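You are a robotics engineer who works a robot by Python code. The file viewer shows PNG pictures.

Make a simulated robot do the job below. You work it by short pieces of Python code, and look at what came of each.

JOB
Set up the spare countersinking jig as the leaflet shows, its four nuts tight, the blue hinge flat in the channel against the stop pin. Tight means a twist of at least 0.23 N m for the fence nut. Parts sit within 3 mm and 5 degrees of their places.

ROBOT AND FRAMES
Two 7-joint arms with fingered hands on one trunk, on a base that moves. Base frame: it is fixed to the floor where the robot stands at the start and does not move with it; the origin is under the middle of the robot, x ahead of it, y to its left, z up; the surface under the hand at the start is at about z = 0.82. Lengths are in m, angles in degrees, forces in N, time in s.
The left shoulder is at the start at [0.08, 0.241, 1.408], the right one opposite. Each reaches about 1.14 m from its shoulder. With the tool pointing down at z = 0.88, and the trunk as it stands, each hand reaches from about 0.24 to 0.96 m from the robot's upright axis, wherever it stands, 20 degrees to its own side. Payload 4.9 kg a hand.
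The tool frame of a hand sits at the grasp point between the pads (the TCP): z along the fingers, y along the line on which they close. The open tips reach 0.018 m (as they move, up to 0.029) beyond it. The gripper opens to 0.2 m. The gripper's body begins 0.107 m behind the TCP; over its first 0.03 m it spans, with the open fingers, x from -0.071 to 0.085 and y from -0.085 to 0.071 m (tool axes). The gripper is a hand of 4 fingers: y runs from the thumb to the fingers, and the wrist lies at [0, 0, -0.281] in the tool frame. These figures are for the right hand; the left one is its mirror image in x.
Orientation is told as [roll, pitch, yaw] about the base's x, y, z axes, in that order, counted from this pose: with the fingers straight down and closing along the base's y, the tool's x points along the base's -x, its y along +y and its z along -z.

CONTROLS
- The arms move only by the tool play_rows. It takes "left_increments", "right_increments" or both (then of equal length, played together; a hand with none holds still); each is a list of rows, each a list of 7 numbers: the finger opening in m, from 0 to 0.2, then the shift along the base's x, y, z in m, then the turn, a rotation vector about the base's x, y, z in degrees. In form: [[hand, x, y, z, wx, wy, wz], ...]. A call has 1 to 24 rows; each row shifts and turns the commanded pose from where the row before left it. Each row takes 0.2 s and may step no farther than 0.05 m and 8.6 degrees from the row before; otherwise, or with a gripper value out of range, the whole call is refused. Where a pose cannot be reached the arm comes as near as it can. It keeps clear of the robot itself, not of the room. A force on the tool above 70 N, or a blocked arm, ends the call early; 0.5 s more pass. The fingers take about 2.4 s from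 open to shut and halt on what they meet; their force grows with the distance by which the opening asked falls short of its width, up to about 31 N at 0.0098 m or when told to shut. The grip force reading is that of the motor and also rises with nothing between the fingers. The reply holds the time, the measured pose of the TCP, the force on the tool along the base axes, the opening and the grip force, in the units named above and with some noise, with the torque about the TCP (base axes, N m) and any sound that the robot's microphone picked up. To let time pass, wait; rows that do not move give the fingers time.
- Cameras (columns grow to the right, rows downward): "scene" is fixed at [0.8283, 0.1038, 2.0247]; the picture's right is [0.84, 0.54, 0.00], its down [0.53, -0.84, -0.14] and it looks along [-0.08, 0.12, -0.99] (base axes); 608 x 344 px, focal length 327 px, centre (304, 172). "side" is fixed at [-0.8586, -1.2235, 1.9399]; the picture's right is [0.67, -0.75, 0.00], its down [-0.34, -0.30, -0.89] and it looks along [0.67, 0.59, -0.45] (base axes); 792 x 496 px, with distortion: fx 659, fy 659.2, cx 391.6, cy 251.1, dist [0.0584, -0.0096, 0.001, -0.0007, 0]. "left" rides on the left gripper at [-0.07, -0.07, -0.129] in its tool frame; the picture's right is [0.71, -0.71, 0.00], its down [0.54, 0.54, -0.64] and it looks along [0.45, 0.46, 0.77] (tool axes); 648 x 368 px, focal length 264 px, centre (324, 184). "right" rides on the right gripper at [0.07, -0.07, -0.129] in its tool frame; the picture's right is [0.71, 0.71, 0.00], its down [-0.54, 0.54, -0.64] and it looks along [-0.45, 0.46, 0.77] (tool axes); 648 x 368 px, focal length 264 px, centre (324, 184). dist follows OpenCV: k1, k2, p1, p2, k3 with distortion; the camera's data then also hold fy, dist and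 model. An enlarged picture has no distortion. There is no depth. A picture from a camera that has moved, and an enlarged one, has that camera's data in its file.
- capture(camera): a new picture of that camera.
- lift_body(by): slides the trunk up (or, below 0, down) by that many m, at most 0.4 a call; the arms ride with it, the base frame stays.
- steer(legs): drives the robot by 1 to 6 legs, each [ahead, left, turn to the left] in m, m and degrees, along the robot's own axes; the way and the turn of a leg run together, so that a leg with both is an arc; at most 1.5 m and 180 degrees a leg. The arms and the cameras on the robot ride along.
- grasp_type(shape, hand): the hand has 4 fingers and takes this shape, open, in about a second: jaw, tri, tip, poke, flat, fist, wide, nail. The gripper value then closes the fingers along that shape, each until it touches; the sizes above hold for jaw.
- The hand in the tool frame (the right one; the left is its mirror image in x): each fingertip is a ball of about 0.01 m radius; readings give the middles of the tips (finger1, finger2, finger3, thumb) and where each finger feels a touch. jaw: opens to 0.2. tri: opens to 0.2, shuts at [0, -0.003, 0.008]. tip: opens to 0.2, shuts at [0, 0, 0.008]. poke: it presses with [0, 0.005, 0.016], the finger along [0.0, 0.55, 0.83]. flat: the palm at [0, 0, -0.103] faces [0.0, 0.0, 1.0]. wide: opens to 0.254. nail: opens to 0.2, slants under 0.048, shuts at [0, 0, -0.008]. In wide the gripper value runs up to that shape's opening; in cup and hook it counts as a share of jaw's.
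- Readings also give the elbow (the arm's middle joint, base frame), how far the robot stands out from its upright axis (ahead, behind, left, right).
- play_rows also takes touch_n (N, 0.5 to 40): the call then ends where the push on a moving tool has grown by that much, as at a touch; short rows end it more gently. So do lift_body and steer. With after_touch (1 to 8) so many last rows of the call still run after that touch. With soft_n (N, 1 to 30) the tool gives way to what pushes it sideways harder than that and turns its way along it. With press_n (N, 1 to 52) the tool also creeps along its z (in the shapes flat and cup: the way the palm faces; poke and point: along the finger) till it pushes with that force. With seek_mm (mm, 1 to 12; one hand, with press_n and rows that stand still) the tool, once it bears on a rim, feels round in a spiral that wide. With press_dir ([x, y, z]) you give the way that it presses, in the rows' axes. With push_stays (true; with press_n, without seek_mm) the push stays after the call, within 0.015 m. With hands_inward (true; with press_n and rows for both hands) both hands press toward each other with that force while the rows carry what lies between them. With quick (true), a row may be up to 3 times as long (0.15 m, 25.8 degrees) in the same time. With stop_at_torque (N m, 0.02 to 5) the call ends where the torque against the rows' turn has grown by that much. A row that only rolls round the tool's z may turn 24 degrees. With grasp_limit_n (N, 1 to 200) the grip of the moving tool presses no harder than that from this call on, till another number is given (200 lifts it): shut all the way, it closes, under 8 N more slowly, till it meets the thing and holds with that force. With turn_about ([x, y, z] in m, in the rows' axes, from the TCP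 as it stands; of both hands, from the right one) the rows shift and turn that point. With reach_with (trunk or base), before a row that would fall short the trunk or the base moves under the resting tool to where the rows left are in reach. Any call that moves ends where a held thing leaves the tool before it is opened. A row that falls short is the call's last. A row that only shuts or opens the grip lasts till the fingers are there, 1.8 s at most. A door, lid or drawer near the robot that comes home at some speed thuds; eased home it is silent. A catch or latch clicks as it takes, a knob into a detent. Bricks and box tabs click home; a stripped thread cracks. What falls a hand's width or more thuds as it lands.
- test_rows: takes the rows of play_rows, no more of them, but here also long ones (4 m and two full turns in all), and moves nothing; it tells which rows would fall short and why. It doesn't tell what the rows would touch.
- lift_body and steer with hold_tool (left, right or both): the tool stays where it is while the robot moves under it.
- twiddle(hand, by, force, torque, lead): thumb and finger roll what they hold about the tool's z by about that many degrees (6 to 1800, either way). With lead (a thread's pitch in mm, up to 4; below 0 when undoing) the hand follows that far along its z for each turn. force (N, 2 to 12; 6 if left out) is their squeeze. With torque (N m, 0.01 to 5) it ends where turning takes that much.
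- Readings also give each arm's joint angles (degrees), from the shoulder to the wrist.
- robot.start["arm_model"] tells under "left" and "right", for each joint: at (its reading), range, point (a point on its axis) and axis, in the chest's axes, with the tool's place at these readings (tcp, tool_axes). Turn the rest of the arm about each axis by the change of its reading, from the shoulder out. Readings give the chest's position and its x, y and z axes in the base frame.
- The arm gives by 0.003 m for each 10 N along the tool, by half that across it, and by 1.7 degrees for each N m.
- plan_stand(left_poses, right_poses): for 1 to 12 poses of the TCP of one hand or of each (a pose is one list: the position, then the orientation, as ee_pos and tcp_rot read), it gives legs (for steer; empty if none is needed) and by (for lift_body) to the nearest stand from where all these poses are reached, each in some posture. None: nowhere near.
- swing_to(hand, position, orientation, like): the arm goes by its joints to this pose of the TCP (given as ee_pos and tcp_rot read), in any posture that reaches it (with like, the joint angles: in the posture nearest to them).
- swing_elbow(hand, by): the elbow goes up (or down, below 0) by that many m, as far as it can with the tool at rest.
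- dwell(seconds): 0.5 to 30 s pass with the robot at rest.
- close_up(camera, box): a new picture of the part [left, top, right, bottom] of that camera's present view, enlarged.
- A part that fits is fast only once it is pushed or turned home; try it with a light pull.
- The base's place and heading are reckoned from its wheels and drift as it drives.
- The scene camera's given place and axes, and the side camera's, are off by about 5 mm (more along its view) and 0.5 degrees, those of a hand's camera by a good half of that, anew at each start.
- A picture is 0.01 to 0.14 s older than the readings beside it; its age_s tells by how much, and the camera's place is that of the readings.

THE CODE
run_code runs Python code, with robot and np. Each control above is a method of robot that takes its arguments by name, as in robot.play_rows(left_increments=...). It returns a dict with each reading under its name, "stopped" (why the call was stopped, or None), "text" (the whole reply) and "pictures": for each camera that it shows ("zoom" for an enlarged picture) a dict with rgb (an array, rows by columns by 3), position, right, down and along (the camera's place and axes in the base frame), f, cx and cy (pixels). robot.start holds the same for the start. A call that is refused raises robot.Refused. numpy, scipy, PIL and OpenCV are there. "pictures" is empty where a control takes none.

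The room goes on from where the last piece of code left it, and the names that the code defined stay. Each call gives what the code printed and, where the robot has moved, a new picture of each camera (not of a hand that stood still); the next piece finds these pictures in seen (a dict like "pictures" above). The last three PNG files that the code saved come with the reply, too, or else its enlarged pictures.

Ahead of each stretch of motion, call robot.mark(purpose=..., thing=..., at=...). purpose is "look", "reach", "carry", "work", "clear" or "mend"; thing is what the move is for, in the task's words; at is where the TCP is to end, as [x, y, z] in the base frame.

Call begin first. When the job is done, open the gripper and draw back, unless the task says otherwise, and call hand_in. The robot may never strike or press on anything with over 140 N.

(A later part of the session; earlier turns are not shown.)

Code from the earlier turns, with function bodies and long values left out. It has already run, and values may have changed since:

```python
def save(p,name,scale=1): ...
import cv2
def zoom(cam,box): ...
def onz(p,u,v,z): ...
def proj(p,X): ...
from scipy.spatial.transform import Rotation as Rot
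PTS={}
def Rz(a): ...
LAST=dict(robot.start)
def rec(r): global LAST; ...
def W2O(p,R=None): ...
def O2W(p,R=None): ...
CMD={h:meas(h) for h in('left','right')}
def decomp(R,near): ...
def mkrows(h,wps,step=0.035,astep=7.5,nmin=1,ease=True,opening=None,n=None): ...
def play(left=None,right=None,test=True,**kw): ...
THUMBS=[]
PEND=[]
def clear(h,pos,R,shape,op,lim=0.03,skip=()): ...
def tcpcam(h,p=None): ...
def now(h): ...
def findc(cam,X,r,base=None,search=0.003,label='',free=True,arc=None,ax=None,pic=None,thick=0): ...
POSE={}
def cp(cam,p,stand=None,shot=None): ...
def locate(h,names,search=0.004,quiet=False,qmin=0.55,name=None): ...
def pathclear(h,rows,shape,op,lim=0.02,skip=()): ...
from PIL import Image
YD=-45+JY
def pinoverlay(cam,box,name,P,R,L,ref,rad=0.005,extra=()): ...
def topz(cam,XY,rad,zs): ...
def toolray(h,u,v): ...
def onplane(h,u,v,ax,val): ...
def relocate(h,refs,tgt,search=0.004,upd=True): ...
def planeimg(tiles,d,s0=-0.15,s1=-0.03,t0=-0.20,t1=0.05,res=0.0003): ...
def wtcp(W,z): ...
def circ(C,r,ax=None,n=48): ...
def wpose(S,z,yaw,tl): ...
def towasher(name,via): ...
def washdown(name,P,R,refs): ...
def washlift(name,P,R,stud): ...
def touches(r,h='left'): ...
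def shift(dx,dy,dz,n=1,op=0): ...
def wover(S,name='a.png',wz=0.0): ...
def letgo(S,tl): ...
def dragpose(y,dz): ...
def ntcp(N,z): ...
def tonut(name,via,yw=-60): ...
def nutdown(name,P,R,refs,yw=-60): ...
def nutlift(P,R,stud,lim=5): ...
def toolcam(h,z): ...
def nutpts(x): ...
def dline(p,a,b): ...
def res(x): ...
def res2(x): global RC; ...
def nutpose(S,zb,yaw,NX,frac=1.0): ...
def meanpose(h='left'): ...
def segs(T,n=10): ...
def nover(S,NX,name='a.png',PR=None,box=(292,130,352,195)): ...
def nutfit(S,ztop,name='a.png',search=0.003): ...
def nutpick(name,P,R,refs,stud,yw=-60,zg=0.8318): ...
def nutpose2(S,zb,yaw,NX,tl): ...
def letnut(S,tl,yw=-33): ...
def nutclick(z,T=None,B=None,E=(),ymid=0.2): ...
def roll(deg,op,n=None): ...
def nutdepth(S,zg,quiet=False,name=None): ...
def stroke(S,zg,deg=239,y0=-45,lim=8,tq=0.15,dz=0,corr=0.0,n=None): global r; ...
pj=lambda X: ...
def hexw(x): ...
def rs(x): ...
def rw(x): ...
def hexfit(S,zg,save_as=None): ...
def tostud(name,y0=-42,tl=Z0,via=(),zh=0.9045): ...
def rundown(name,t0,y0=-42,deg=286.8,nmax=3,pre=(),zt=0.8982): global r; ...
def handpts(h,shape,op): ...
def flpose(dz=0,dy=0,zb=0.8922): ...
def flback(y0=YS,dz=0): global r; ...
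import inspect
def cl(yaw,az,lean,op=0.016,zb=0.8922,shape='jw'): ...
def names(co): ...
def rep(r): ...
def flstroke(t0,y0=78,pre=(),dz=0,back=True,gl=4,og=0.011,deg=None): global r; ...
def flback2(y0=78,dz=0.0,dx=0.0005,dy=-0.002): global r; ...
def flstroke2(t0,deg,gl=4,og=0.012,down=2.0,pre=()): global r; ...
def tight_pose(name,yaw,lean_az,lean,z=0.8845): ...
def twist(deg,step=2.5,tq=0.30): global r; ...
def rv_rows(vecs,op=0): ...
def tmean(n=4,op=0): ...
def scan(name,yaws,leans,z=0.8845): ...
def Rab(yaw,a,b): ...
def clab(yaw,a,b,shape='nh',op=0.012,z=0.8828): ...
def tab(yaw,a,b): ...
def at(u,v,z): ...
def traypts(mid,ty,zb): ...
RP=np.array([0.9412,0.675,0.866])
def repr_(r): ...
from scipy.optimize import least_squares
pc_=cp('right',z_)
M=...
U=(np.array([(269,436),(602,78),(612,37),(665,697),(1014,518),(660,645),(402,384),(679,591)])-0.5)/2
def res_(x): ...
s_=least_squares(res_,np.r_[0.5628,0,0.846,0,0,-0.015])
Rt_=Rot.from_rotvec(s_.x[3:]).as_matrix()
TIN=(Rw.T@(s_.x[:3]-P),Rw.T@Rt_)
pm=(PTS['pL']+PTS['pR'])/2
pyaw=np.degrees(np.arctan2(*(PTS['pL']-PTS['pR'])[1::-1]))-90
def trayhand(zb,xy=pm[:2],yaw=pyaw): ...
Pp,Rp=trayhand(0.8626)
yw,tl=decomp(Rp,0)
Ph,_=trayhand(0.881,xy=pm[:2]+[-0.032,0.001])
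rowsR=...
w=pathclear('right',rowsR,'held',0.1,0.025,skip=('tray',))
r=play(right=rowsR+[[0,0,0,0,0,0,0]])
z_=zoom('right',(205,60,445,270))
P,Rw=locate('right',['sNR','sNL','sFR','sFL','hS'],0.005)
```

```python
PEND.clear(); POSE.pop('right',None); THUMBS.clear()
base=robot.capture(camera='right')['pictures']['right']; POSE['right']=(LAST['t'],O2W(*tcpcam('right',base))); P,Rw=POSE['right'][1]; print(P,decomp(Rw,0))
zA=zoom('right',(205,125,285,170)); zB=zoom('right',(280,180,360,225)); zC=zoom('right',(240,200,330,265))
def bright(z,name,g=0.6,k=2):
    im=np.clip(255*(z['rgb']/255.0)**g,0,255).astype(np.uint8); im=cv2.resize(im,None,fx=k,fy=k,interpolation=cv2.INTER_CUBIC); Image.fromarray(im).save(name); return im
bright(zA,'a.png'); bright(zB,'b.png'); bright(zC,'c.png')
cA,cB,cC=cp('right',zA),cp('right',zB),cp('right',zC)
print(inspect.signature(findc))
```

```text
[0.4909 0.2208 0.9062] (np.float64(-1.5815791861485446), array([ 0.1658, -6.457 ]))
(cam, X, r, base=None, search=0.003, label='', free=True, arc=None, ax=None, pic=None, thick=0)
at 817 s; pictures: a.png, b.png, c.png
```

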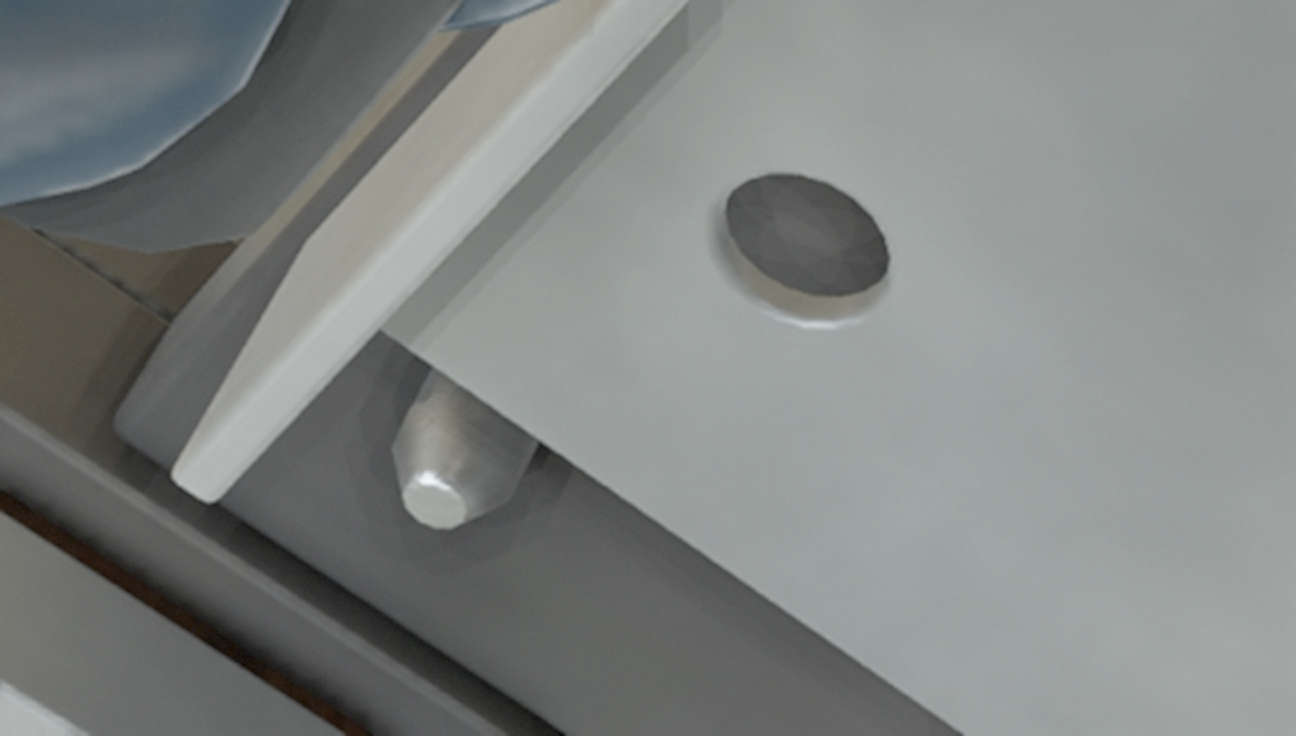

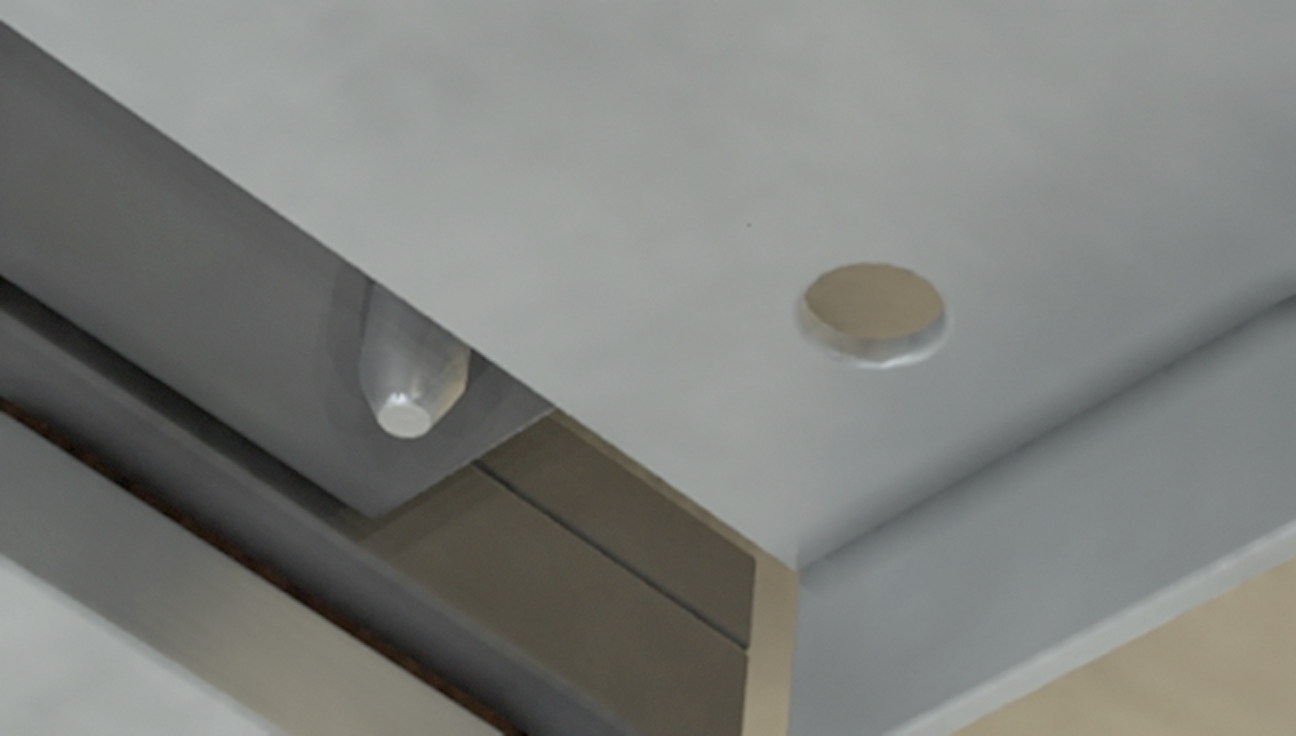

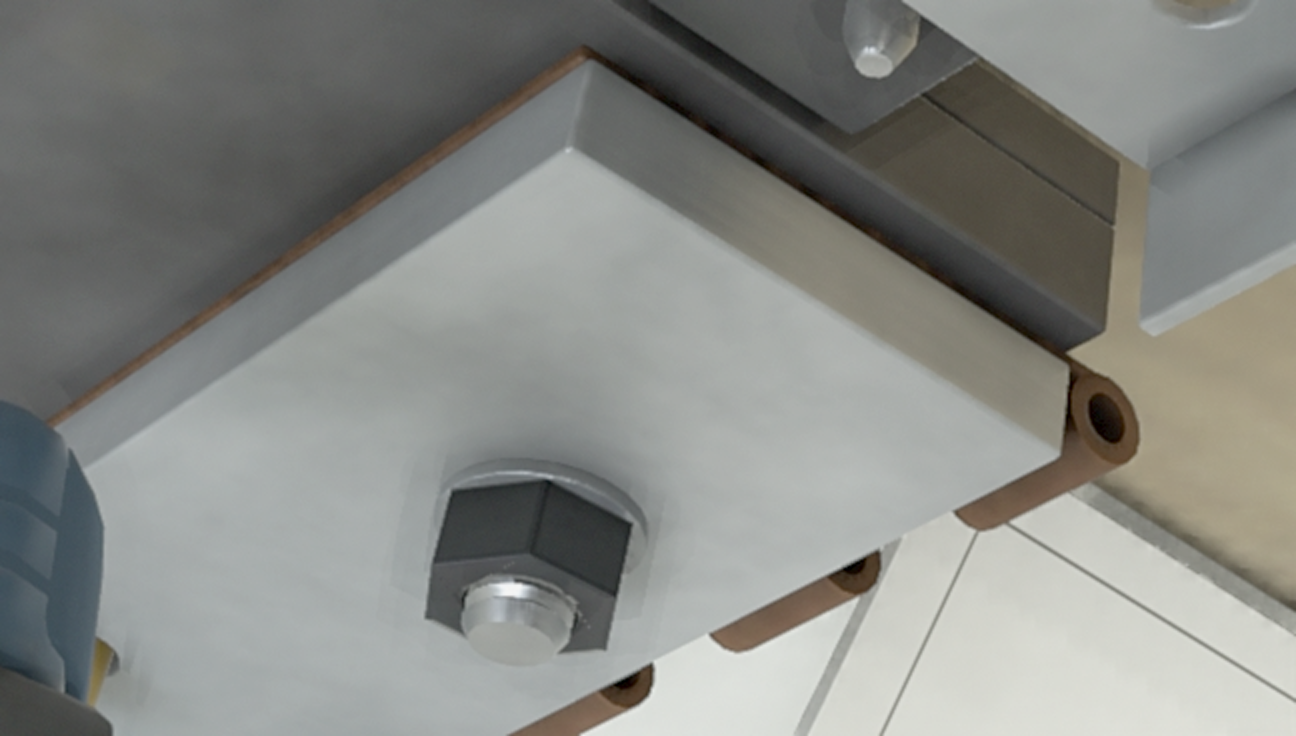

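```python
def at2(c,u,v,z): return onz(c,(u-0.5)/2,(v-0.5)/2,z)
for zf in (0.8825,0.8835,0.8845,0.8855):
    a_,b_=at2(cA,805,248,zf),at2(cB,874,314,zf); print('holes',zf,np.round((a_+b_)/2,4),round(np.linalg.norm(a_-b_)*1000,2),round(np.degrees(np.arctan2(*(b_-a_)[1::-1]))-90,2))
for zf in (0.8715,0.8725,0.8735,0.8745,0.8755):
    a_,b_=at2(cA,435,502,zf),at2(cB,405,419,zf); print('pins',zf,np.round((a_+b_)/2,4),round(np.linalg.norm(a_-b_)*1000,2),round(np.degrees(np.arctan2(*(b_-a_)[1::-1]))-90,2))
print('stud',at2(cC,516,640,0.891),PTS['sNL'],'bar',at2(cC,570,151,0.8776),at2(cC,1062,455,0.8776))
print('tray floor by fit',P+Rw@TIN[0]+[0,0,0.0015])
```

```text
holes 0.8825 [0.5217 0.2214 0.8825] 77.92 -1.76
holes 0.8835 [0.5208 0.2209 0.8835] 77.38 -1.76
holes 0.8845 [0.52   0.2205 0.8845] 76.84 -1.76
holes 0.8855 [0.5192 0.22   0.8855] 76.29 -1.76
pins 0.8715 [0.5565 0.2187 0.8715] 76.89 -1.88
pins 0.8725 [0.5556 0.2183 0.8725] 76.4 -1.88
pins 0.8735 [0.5546 0.2178 0.8735] 75.9 -1.88
pins 0.8745 [0.5536 0.2174 0.8745] 75.4 -1.88
pins 0.8755 [0.5526 0.217  0.8755] 74.91 -1.88
stud [0.6244 0.274  0.891 ] [0.6236 0.2743 0.8903] bar [0.5786 0.2434 0.8776] [0.5801 0.2991 0.8776]
tray floor by fit [0.5192 0.2196 0.8844]
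at 817 s; pictures: none, as the robot has not moved
```

```python
REF=dict(stud=at2(cC,516,640,0.891),c1=at2(cC,570,151,0.8776),c2=at2(cC,1062,455,0.8776)); Pref=P.copy(); Rref=Rw.copy()
D=np.array([36.0,-1.9,-8.0])
rows=[]
for f,g in ((0.15,0.05),(0.3,0.2),(0.3,0.3),(0.18,0.28),(0.07,0.17)): rows+=shift(D[0]*f,D[1]*f,D[2]*g,1,0)
r=play(right=rows+[[0,0,0,0,0,0,0]]); repr_(r)
POSE.pop('right',None); base=robot.capture(camera='right')['pictures']['right']; POSE['right']=(LAST['t'],O2W(*tcpcam('right',base))); P,Rw=POSE['right'][1]; print(P-Pref,decomp(Rw,0))
uv=proj(cp('right',base),(REF['stud']+REF['c1'])/2); zC=zoom('right',(uv[0]-45,uv[1]-35,uv[0]+55,uv[1]+30)); cC=cp('right',zC); im=bright(zC,'a.png')
print({k:np.round(proj(cC,v)*2+0.5,1) for k,v in REF.items()})
zA=zoom('right',(215,120,345,215)); bright(zA,'b.png')
```

```text
818.2 None F [0.5, -0.7, -1.6] None T [0.0, 0.03, 0.01] [0.5316, 0.2193, 0.8966] [0.4, -6.4, -2.0] op 0.0983 20.2 
    [[0.129, -0.0009, 0.0016], [-0.0003, 0.0587, 0.0078], [-0.1177, 0.0005, 0.006], [0.0007, -0.0587, 0.0079]] 
    [None, [0.0004, 0.0519, 0.0084], None, [0.0, -0.052, 0.0081]]
[ 0.0376 -0.0021 -0.0111] (np.float64(-1.5342101588938288), array([ 0.2577, -6.399 ]))
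{'stud': array([547.2, 656. ]), 'c1': array([643.9, 100.9]), 'c2': array([1160.4,  448.6])}
at 818 s; pictures: scene, right, side, a.png, b.png
```

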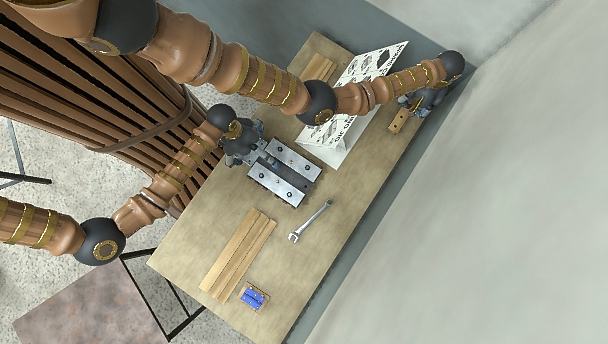

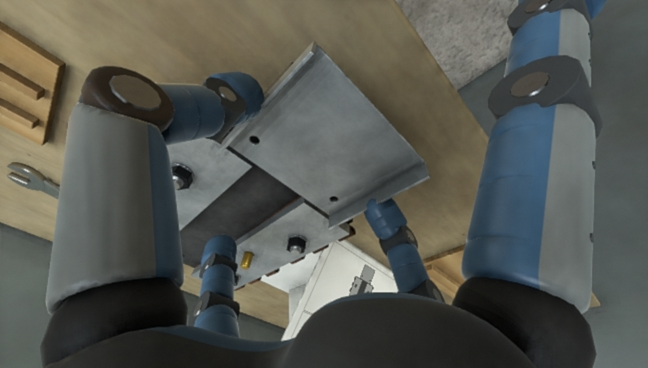

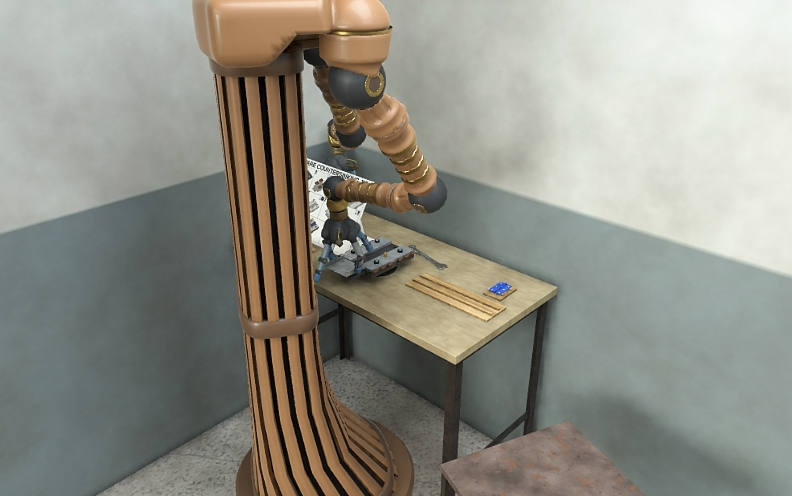

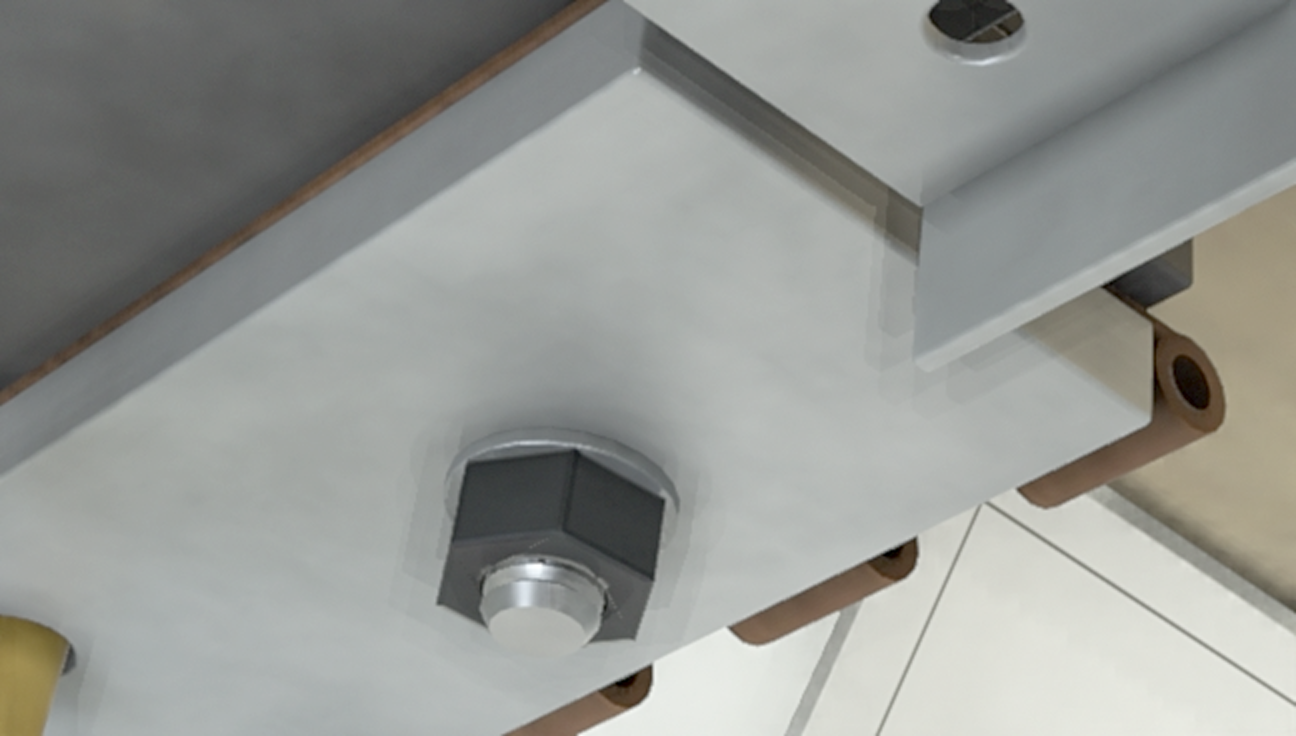

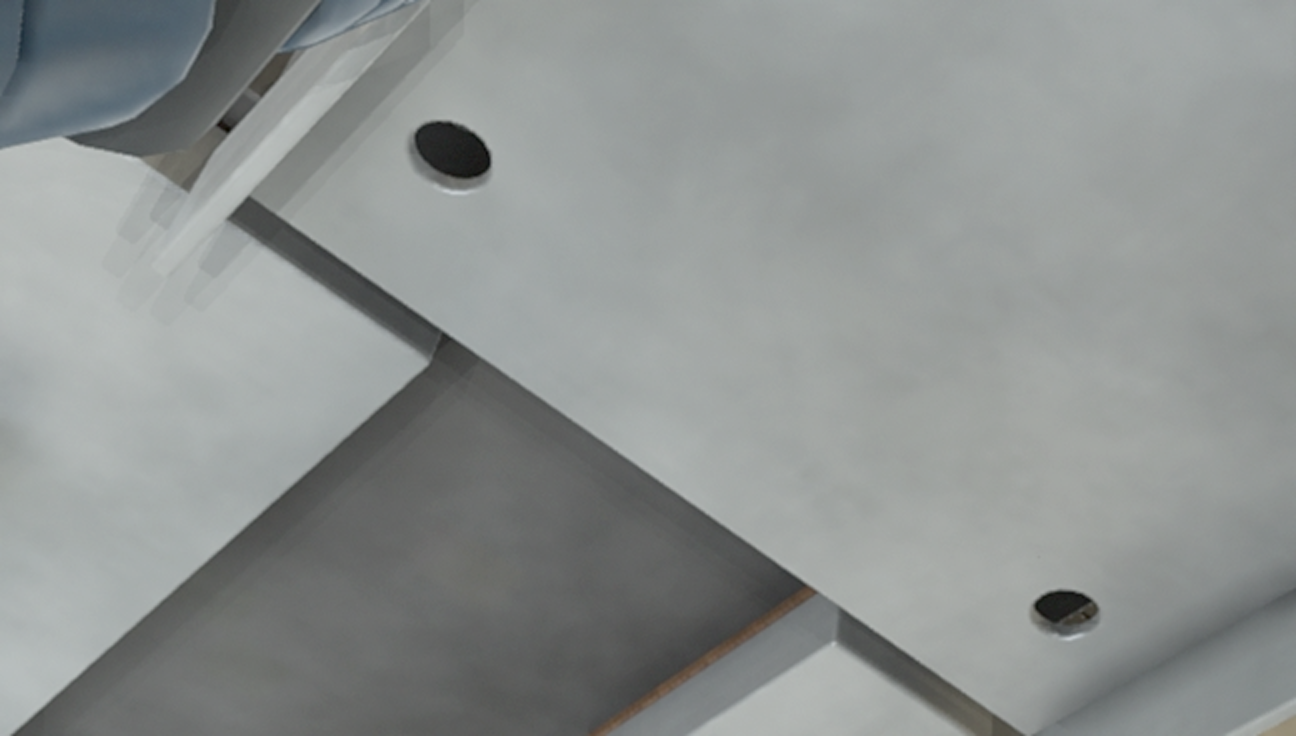

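```python
Xr=np.array([REF['stud'],REF['c1'],REF['c2']]); Uo=(np.array([(541,631),(638,70),(1151,424)])-0.5)/2
def res_(x): return np.r_[(proj(cC,Xr-x)-Uo).ravel()/0.8,x/0.002]
s_=least_squares(res_,np.zeros(3),x_scale=0.001); print(s_.x*1000,np.round(s_.fun,1),np.sqrt(np.diag(np.linalg.inv(s_.jac.T@s_.jac)))*1000)
mv=(P+s_.x-Pref)*1000; print('moved',mv,'left to go',np.array([36.0,-1.9])-mv[:2],'tray bottom',0.8835+mv[2]/1000)
```

```text
[0.4137 1.3232 1.6073] [-0.1 -0.6 -1.   1.4  1.3 -0.9  0.2  0.7  0.8] [0.3824 0.3013 0.3458]
moved [38.0553 -0.7393 -9.4761] left to go [-2.0553 -1.1607] tray bottom 0.8740239043270001
at 818 s; pictures: none, as the robot has not moved
```

```python
r=play(right=shift(-2.0,-1.2,0,1,0)+shift(0,0,-5.5,3,0),touch_n=4); repr_(r)
POSE.pop('right',None)
zA=zoom('right',(215,120,345,215)); bright(zA,'a.png',0.8)
zB=zoom('right',(205,30,445,240)); bright(zB,'b.png',0.8)
```

```text
819.3 None F [0.3, -0.2, -1.8] None T [-0.01, 0.02, -0.03] [0.5291, 0.218, 0.8901] [0.3, -6.4, -2.1] op 0.0983 20.1 
    [[0.129, -0.0009, 0.0016], [-0.0003, 0.0587, 0.0078], [-0.1177, 0.0005, 0.006], [0.0007, -0.0587, 0.0079]] 
    [None, [-0.0005, 0.0521, 0.0079], None, [-0.0004, -0.0514, 0.0076]]
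at 819 s; pictures: scene, right, side, a.png, b.png
```

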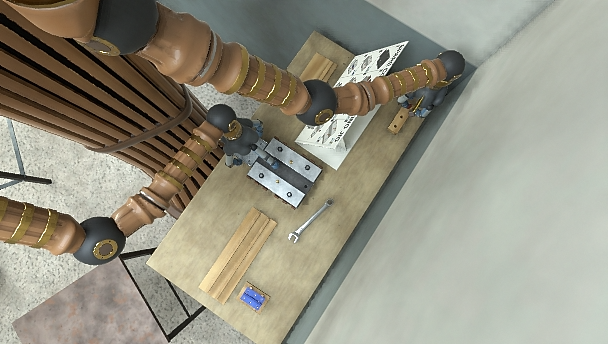

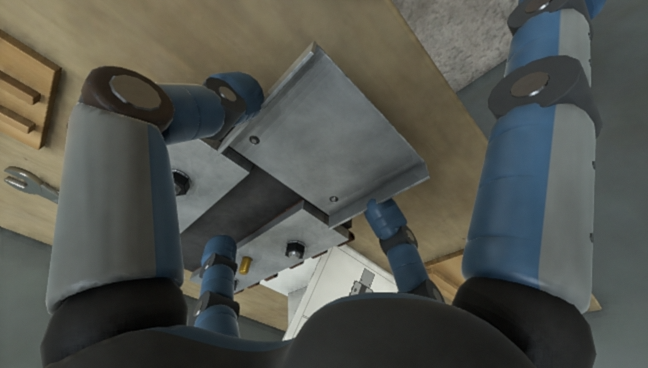

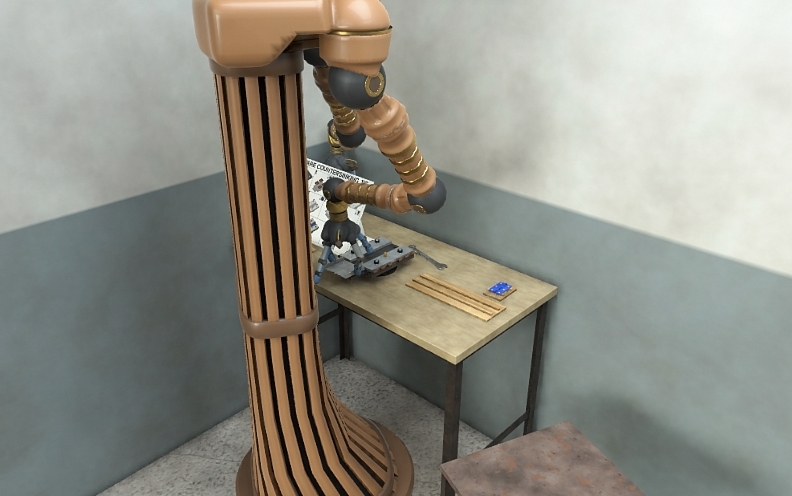

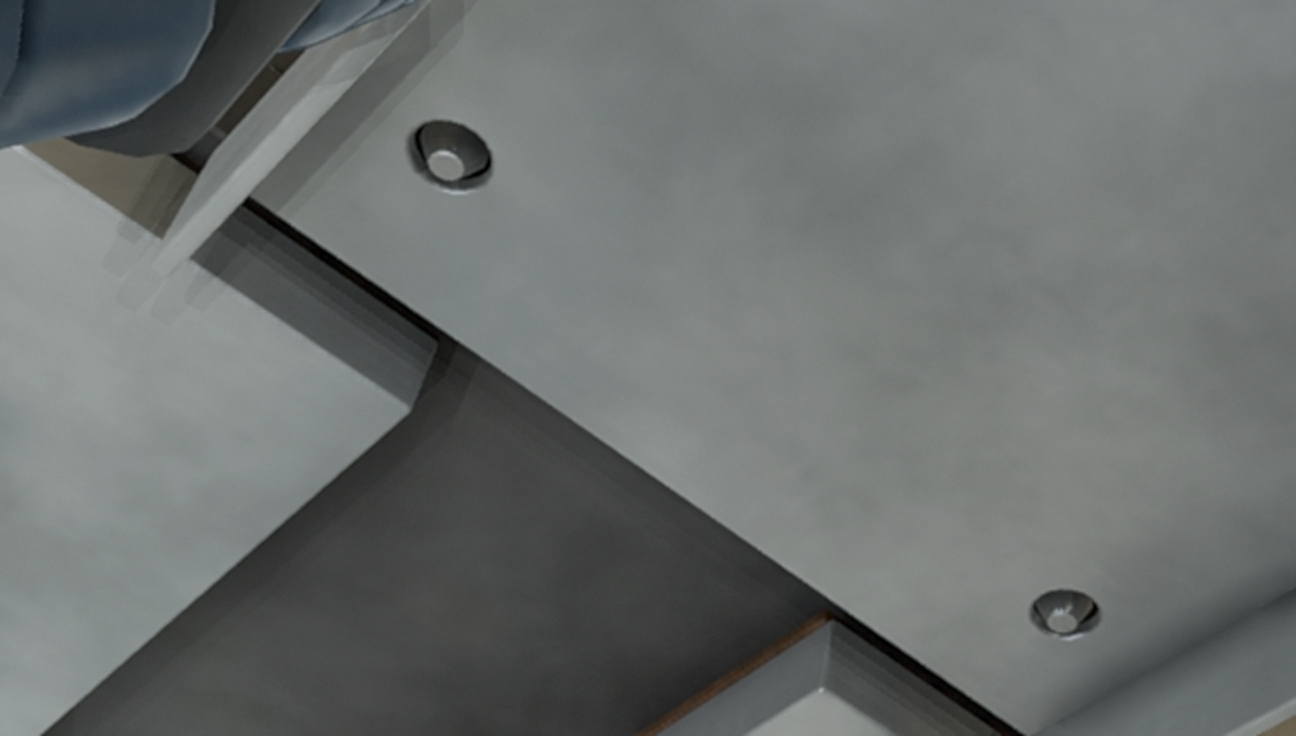

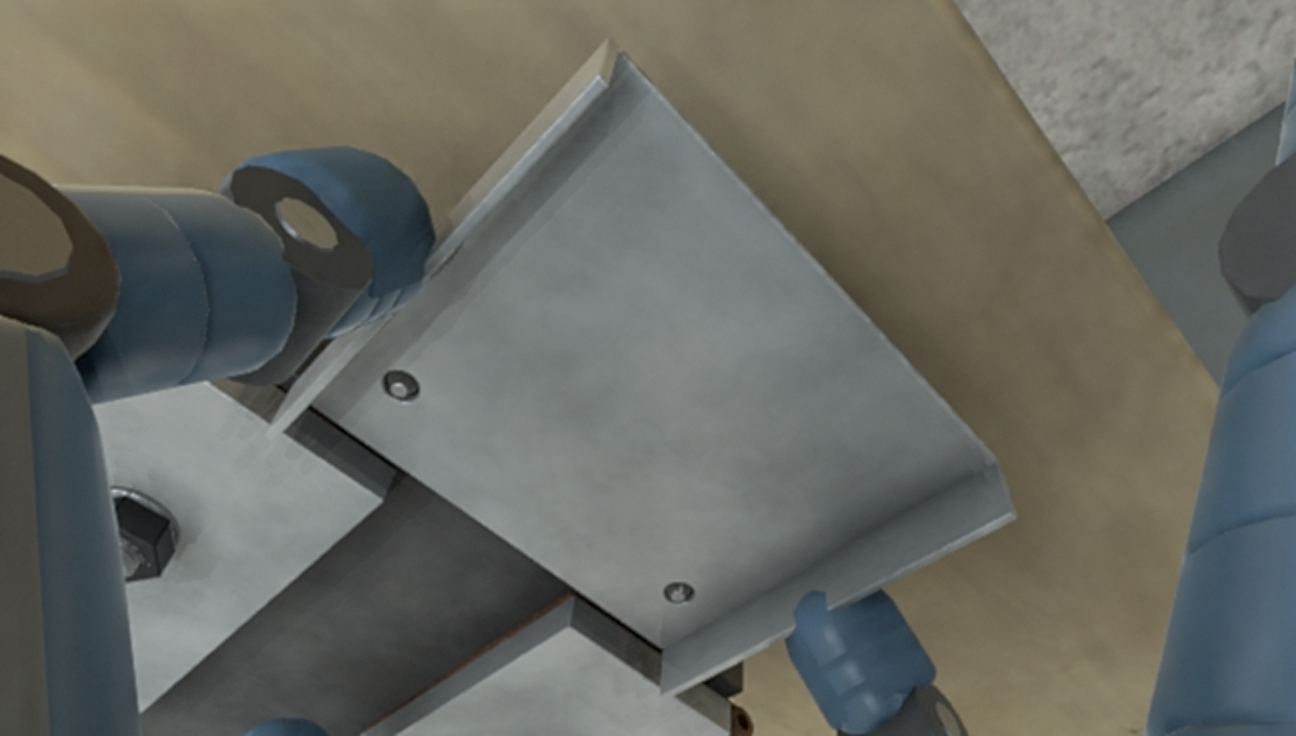

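```python
r=play(right=shift(0,0,-10,5,0),touch_n=4); repr_(r)
rr=rec(robot.dwell(seconds=0.5)); repr_(rr)
POSE.pop('right',None)
zA=zoom('right',(215,120,345,215)); bright(zA,'a.png',0.8)
pcs=robot.capture(camera='side')['pictures']['side']; uv=proj(cp('side',pcs),np.array([0.53,0.22,0.87])); zS=zoom('side',(uv[0]-45,uv[1]-30,uv[0]+55,uv[1]+30)); bright(zS,'b.png',0.8,1.5)
```

```text
821.0 stopped in row 5 (right hand): the force on the tool changed by as much as was asked; the commanded pose now lies on the row's line, as far along as the tool got F [-0.5, -0.6, -0.8] None T [0.04, -0.02, -0.02] [0.5299, 0.2184, 0.8843] [0.4, -6.4, -2.1] op 0.0983 20.2 
    [[0.129, -0.0009, 0.0016], [-0.0003, 0.0587, 0.0078], [-0.1177, 0.0005, 0.006], [0.0001, -0.0582, 0.008]] 
    [None, [0.001, 0.0521, 0.0075], None, [-0.0001, -0.052, 0.0087]]
821.5 None F [0.9, 0.0, -0.8] [0.35, 0.07, -1.36] T [0.01, 0.01, -0.01] [0.5294, 0.2185, 0.8843] [0.5, -6.4, -2.0] op 0.0983 20.2 
    [[0.129, -0.0009, 0.0016], [-0.0003, 0.0587, 0.0078], [-0.1177, 0.0005, 0.006], [0.0006, -0.0591, 0.0078]] 
    [None, [-0.0002, 0.0526, 0.0075], None, [0.0001, -0.0521, 0.008]]
at 822 s; pictures: scene, right, side, a.png, b.png
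```

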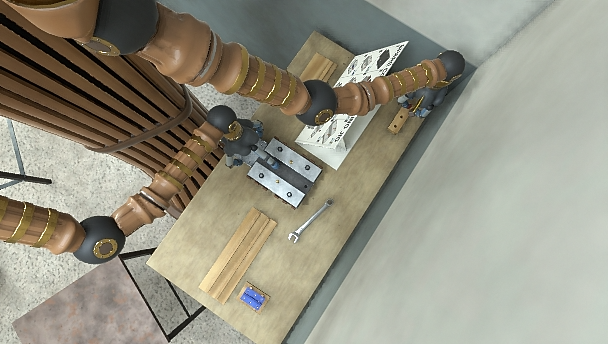

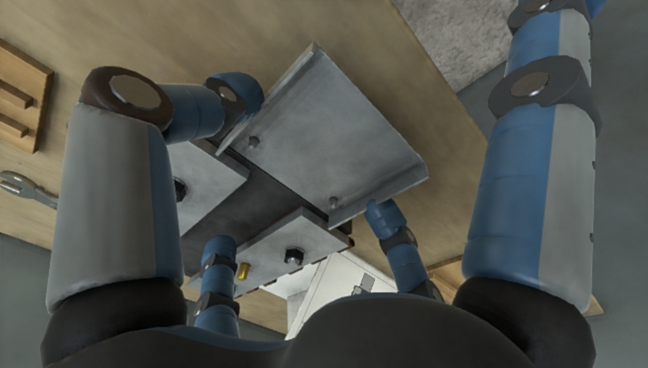

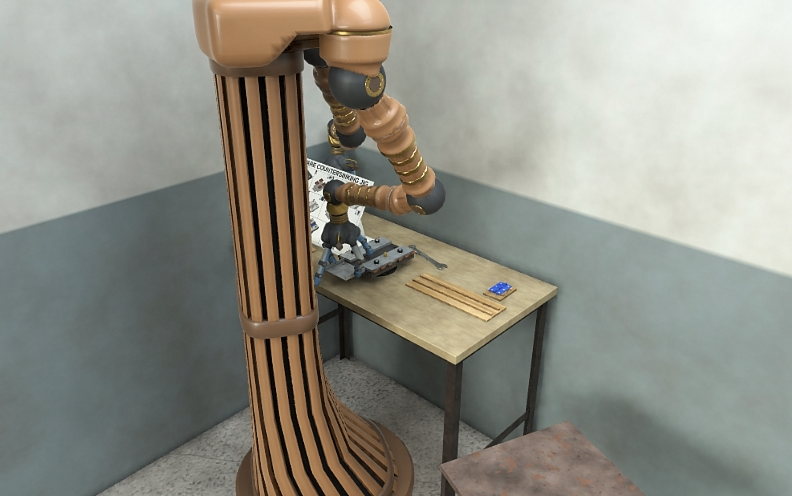

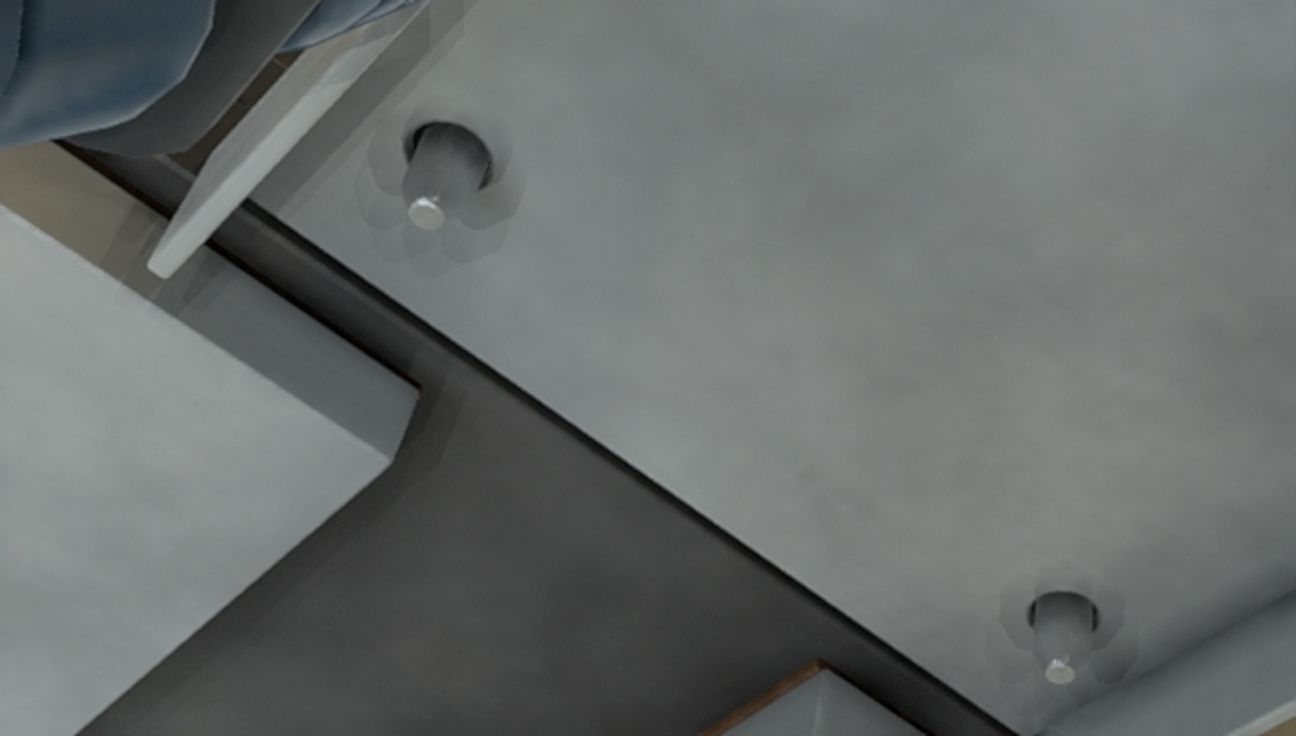

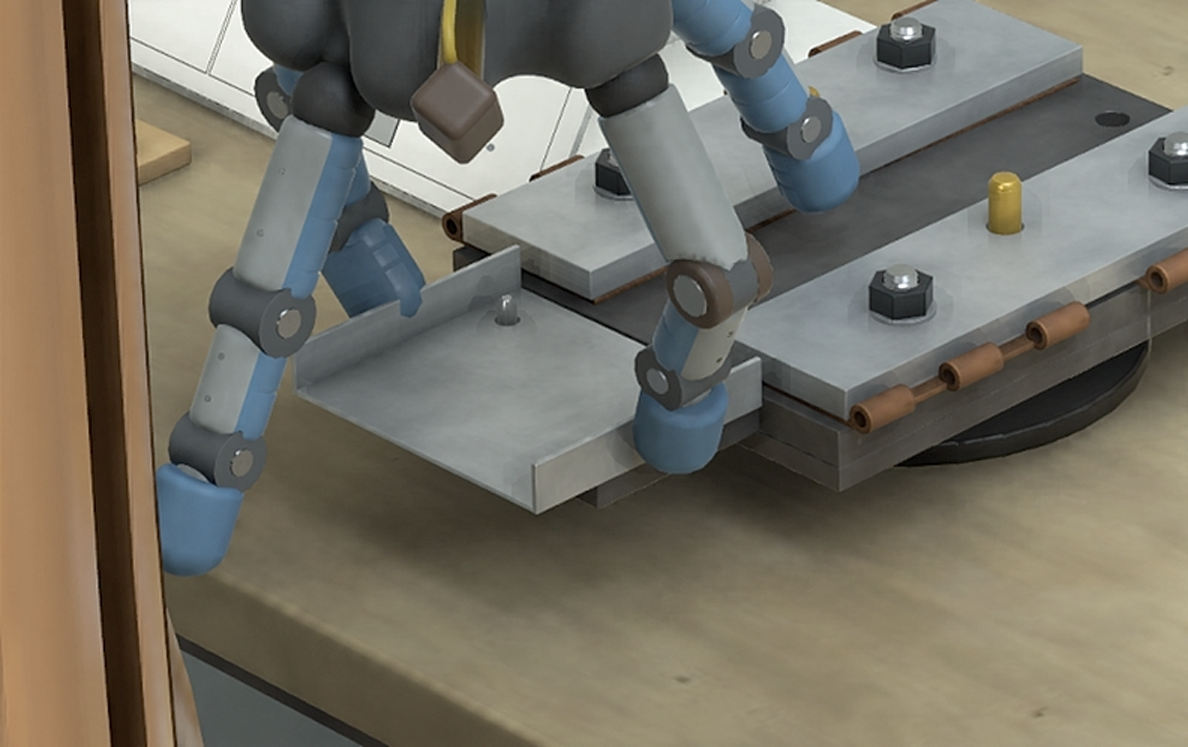

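```python
POSE.pop('left',None); base=robot.capture(camera='left')['pictures']['left']; POSE['left']=(LAST['t'],O2W(*tcpcam('left',base))); PL,RL=POSE['left'][1]; print(PL,O2W(*CMD['left'])[0],O2W(np.array(LAST['left_ee_pos'])),decomp(RL,YD))
uv=proj(cp('left',base),RP-[0,0,0.012]); zl=zoom('left',(uv[0]-40,uv[1]-22,uv[0]+40,uv[1]+26)); cl_=cp('left',zl)
im=bright(zl,'a.png',0.7)
f_=findc('left',np.array([RP[0],RP[1],0.840])-[0,0.05,0],0.0056,base,0.006,'hole'); print({k:v for k,v in f_.items() if k!='pic'})
print({k:np.round(PTS[k],4) for k in ('d1','d2','b1','b2','b3') if k in PTS})
pcs=robot.capture(camera='scene')['pictures']['scene']; HC=np.array([0.8238,-0.2192,0.837]); uv=proj(cp('scene',pcs),HC); zH=zoom('scene',(uv[0]-32,uv[1]-22,uv[0]+32,uv[1]+22)); bright(zH,'b.png',0.9)
pcs=robot.capture(camera='side')['pictures']['side']; uv=proj(cp('side',pcs),HC); zH2=zoom('side',(uv[0]-32,uv[1]-20,uv[0]+32,uv[1]+20)); bright(zH2,'c.png',0.9,1.5); THUMBS.clear()
```

```text
[0.9441 0.6744 0.9065] [0.9412 0.675  0.905 ] [0.9426 0.6754 0.9068] (np.float64(-46.5481165845754), array([-0.1593,  0.439 ]))
{'X': array([0.9392, 0.631 , 0.84  ]), 'r': np.float64(0.005439192537576701), 'q': 0.20833333333333334, 'uv': array([342.891 , 238.8122]), 'pc': {'position': array([0.9412, 0.5757, 1.034 ]), 'right': array([-0.9996,  0.0283,  0.0073]), 'down': array([0.0264, 0.7682, 0.6397]), 'along': array([ 0.0125,  0.6396, -0.7686]), 'f': 1585.1, 'cx': 324.0, 'cy': 940.3, 'age_s': 0.112, 'rgb': array([[[102,  97,  75],
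        [102,  96,  75],
        [100,  94,  74],
        ...,
        [ 85,  78,  60],
        [ 85,  79,  59],
        [ 85,  78,  58]],

       [[101,  95,  74],
        [101,  95,  74],
        [100,  94,  74],
        ...,
        [ 83,  76,  57],
        [ 83,  76,  57],
        [ 80,  73,  54]],

       [[102,  96,  75],
        [102,  96,  75],
        [101,  95,  75],
        ...,
        [ 84,  78,  58],
        [ 84,  77,  58],
        [ 82,  75,  56]],

       ...,

       [[ 96,  90,  68],
        [ 96,  90,  68],
        [ 95,  89,  68],
        ...,
        [ 82,  75,  57],
        [ 83,  76,  58],
        [ 82,  75,  58]],

       [[ 96,  90,  69],
        [ 98,  92,  71],
        [ 98,  91,  70],
        ...,
        [ 82,  76,  58],
        [ 80,  74,  56],
        [ 80,  73,  56]],

       [[ 97,  90,  69],
        [ 98,  91,  70],
        [ 99,  92,  70],
        ...,
        [ 79,  74,  56],
        [ 80,  75,  56],
        [ 80,  74,  56]]], shape=(368, 648, 3), dtype=uint8)}, 'cam': 'left'}
{'d1': array([0.9381, 0.5874, 0.8663]), 'd2': array([0.9393, 0.6318, 0.8657]), 'b1': array([ 0.542 , -0.1331,  0.8291]), 'b2': array([ 0.5446, -0.1951,  0.8291]), 'b3': array([ 0.516 , -0.2502,  0.8291])}
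at 822 s; pictures: a.png, b.png, c.png
```

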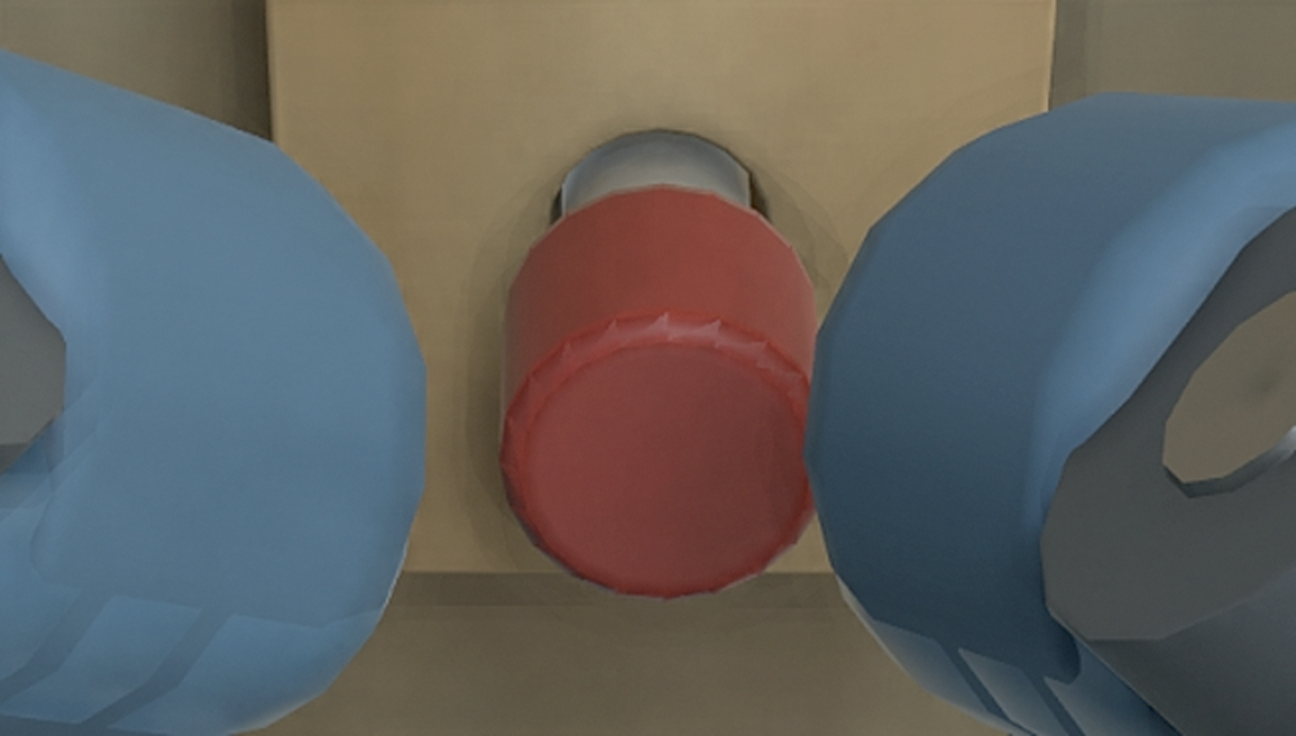

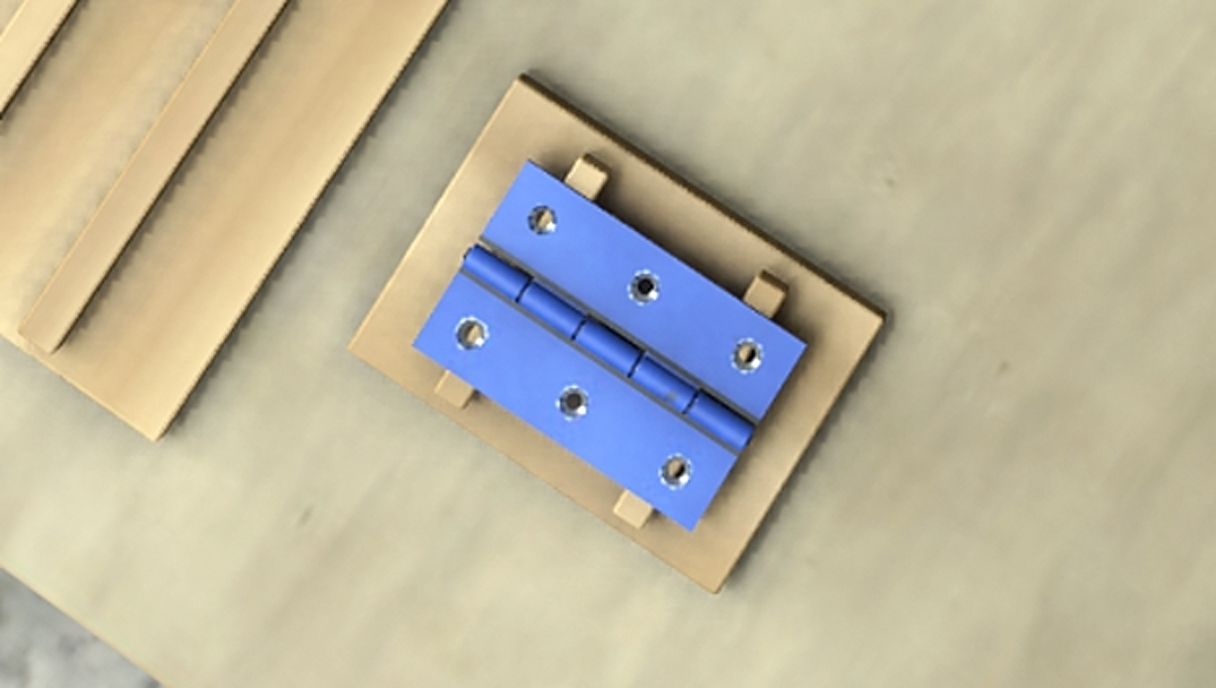

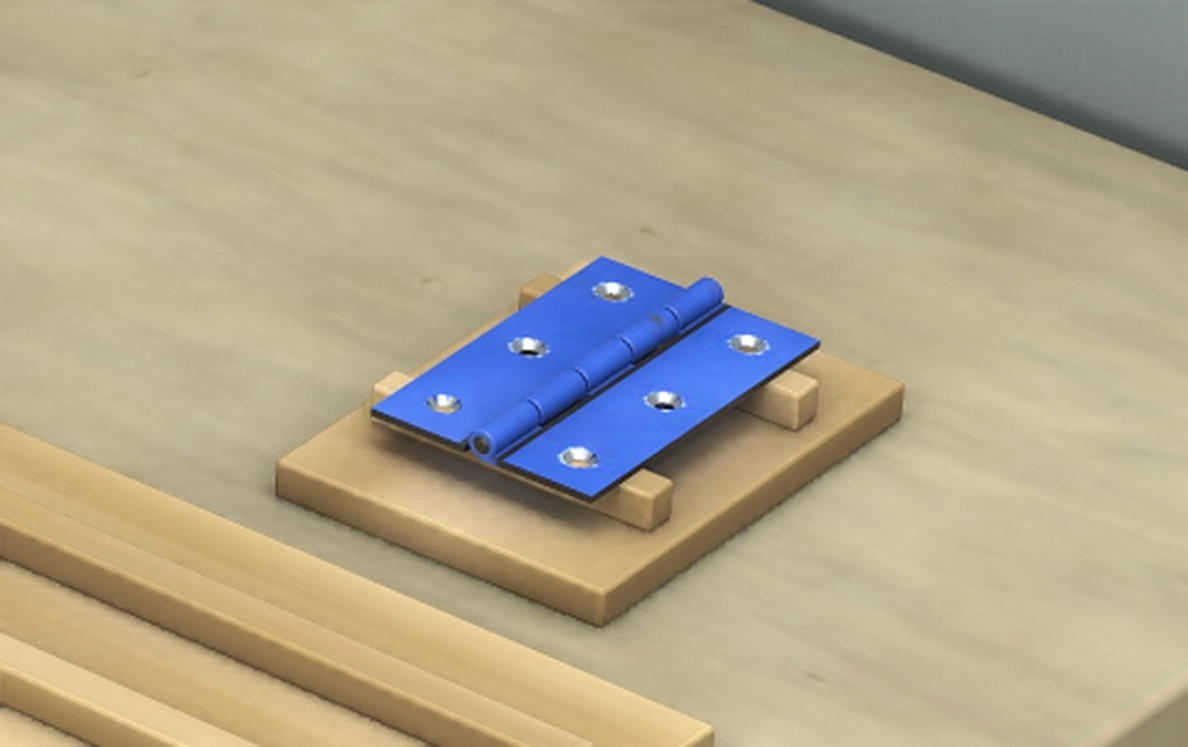

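```python
hc=at2(cl_,660,222,0.840); print('hole',hc,'d',np.linalg.norm(at2(cl_,552,222,0.840)-at2(cl_,768,222,0.840)),'near rim',at2(cl_,660,128,0.840))
for zt in (0.863,0.865,0.867): print(zt,np.round(at2(cl_,663,467,zt),4),'d',round(np.linalg.norm(at2(cl_,502,450,zt-0.001)-at2(cl_,818,450,zt-0.001)),4))
for zb in (0.851,0.853,0.855): print('head bottom near rim',zb,np.round(at2(cl_,660,185,zb),4))
print('shank',np.linalg.norm(at2(cl_,562,195,0.840)-at2(cl_,750,195,0.840)))
cH=cp('scene',zH); cS=cp('side',zH2); k_=1188/zH2['rgb'].shape[1]
cs=[((529,159),(372,411)),((807,345),(603,256)),((694,532),(820,341)),((413,345),(592,493))]
Xs=[]
for (u1,v1),(u2,v2) in cs:
    X=onz(cH,(u1-0.5)/2,(v1-0.5)/2,0.837); X2=onz(cS,(u2+0.5)/k_-0.5,(v2+0.5)/k_-0.5,0.837); Xs.append(X); print(np.round(X,4),np.round(X2,4))
Xs=np.array(Xs); print(Xs.mean(0),np.degrees(np.arctan2(*((Xs[1]+Xs[2]-Xs[0]-Xs[3])[1::-1]))),np.linalg.norm(Xs[1]-Xs[0]),np.linalg.norm(Xs[2]-Xs[1]))
# heights from vertical edges in the side picture (pixels per mm of height)
X0=Xs[3]; ppm=(proj(cS,X0)-proj(cS,X0+[0,0,0.001]))[1]*k_; print('px/mm',ppm,'board',(626-592)/ppm,'rail',(530-497)/ppm,'leaf',(501-493)/ppm,'knuckle',(462-427)/ppm)
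```

```text
hole [0.9404 0.6759 0.84  ] d 0.011373929635228918 near rim [0.9403 0.6706 0.84  ]
0.863 [0.9406 0.6771 0.863 ] d 0.0154
0.865 [0.9406 0.6759 0.865 ] d 0.0152
0.867 [0.9407 0.6747 0.867 ] d 0.015
head bottom near rim 0.851 [0.9404 0.6683 0.851 ]
head bottom near rim 0.853 [0.9404 0.6672 0.853 ]
head bottom near rim 0.855 [0.9404 0.6662 0.855 ]
shank 0.009853192339491158
[ 0.7865 -0.1953  0.837 ] [ 0.7855 -0.1963  0.837 ]
[ 0.8614 -0.1955  0.837 ] [ 0.8614 -0.1956  0.837 ]
[ 0.8619 -0.2423  0.837 ] [ 0.8612 -0.2424  0.837 ]
[ 0.7867 -0.2424  0.837 ] [ 0.7874 -0.2419  0.837 ]
[ 0.8241 -0.2189  0.837 ] -0.034551751813819725 0.07489986892441386 0.04675926736364998
px/mm 4.864478388258817 board 6.989444147200724 rail 6.78387226051835 leaf 1.6445750934589938 knuckle 7.195016033883098
at 822 s; pictures: none, as the robot has not moved
```

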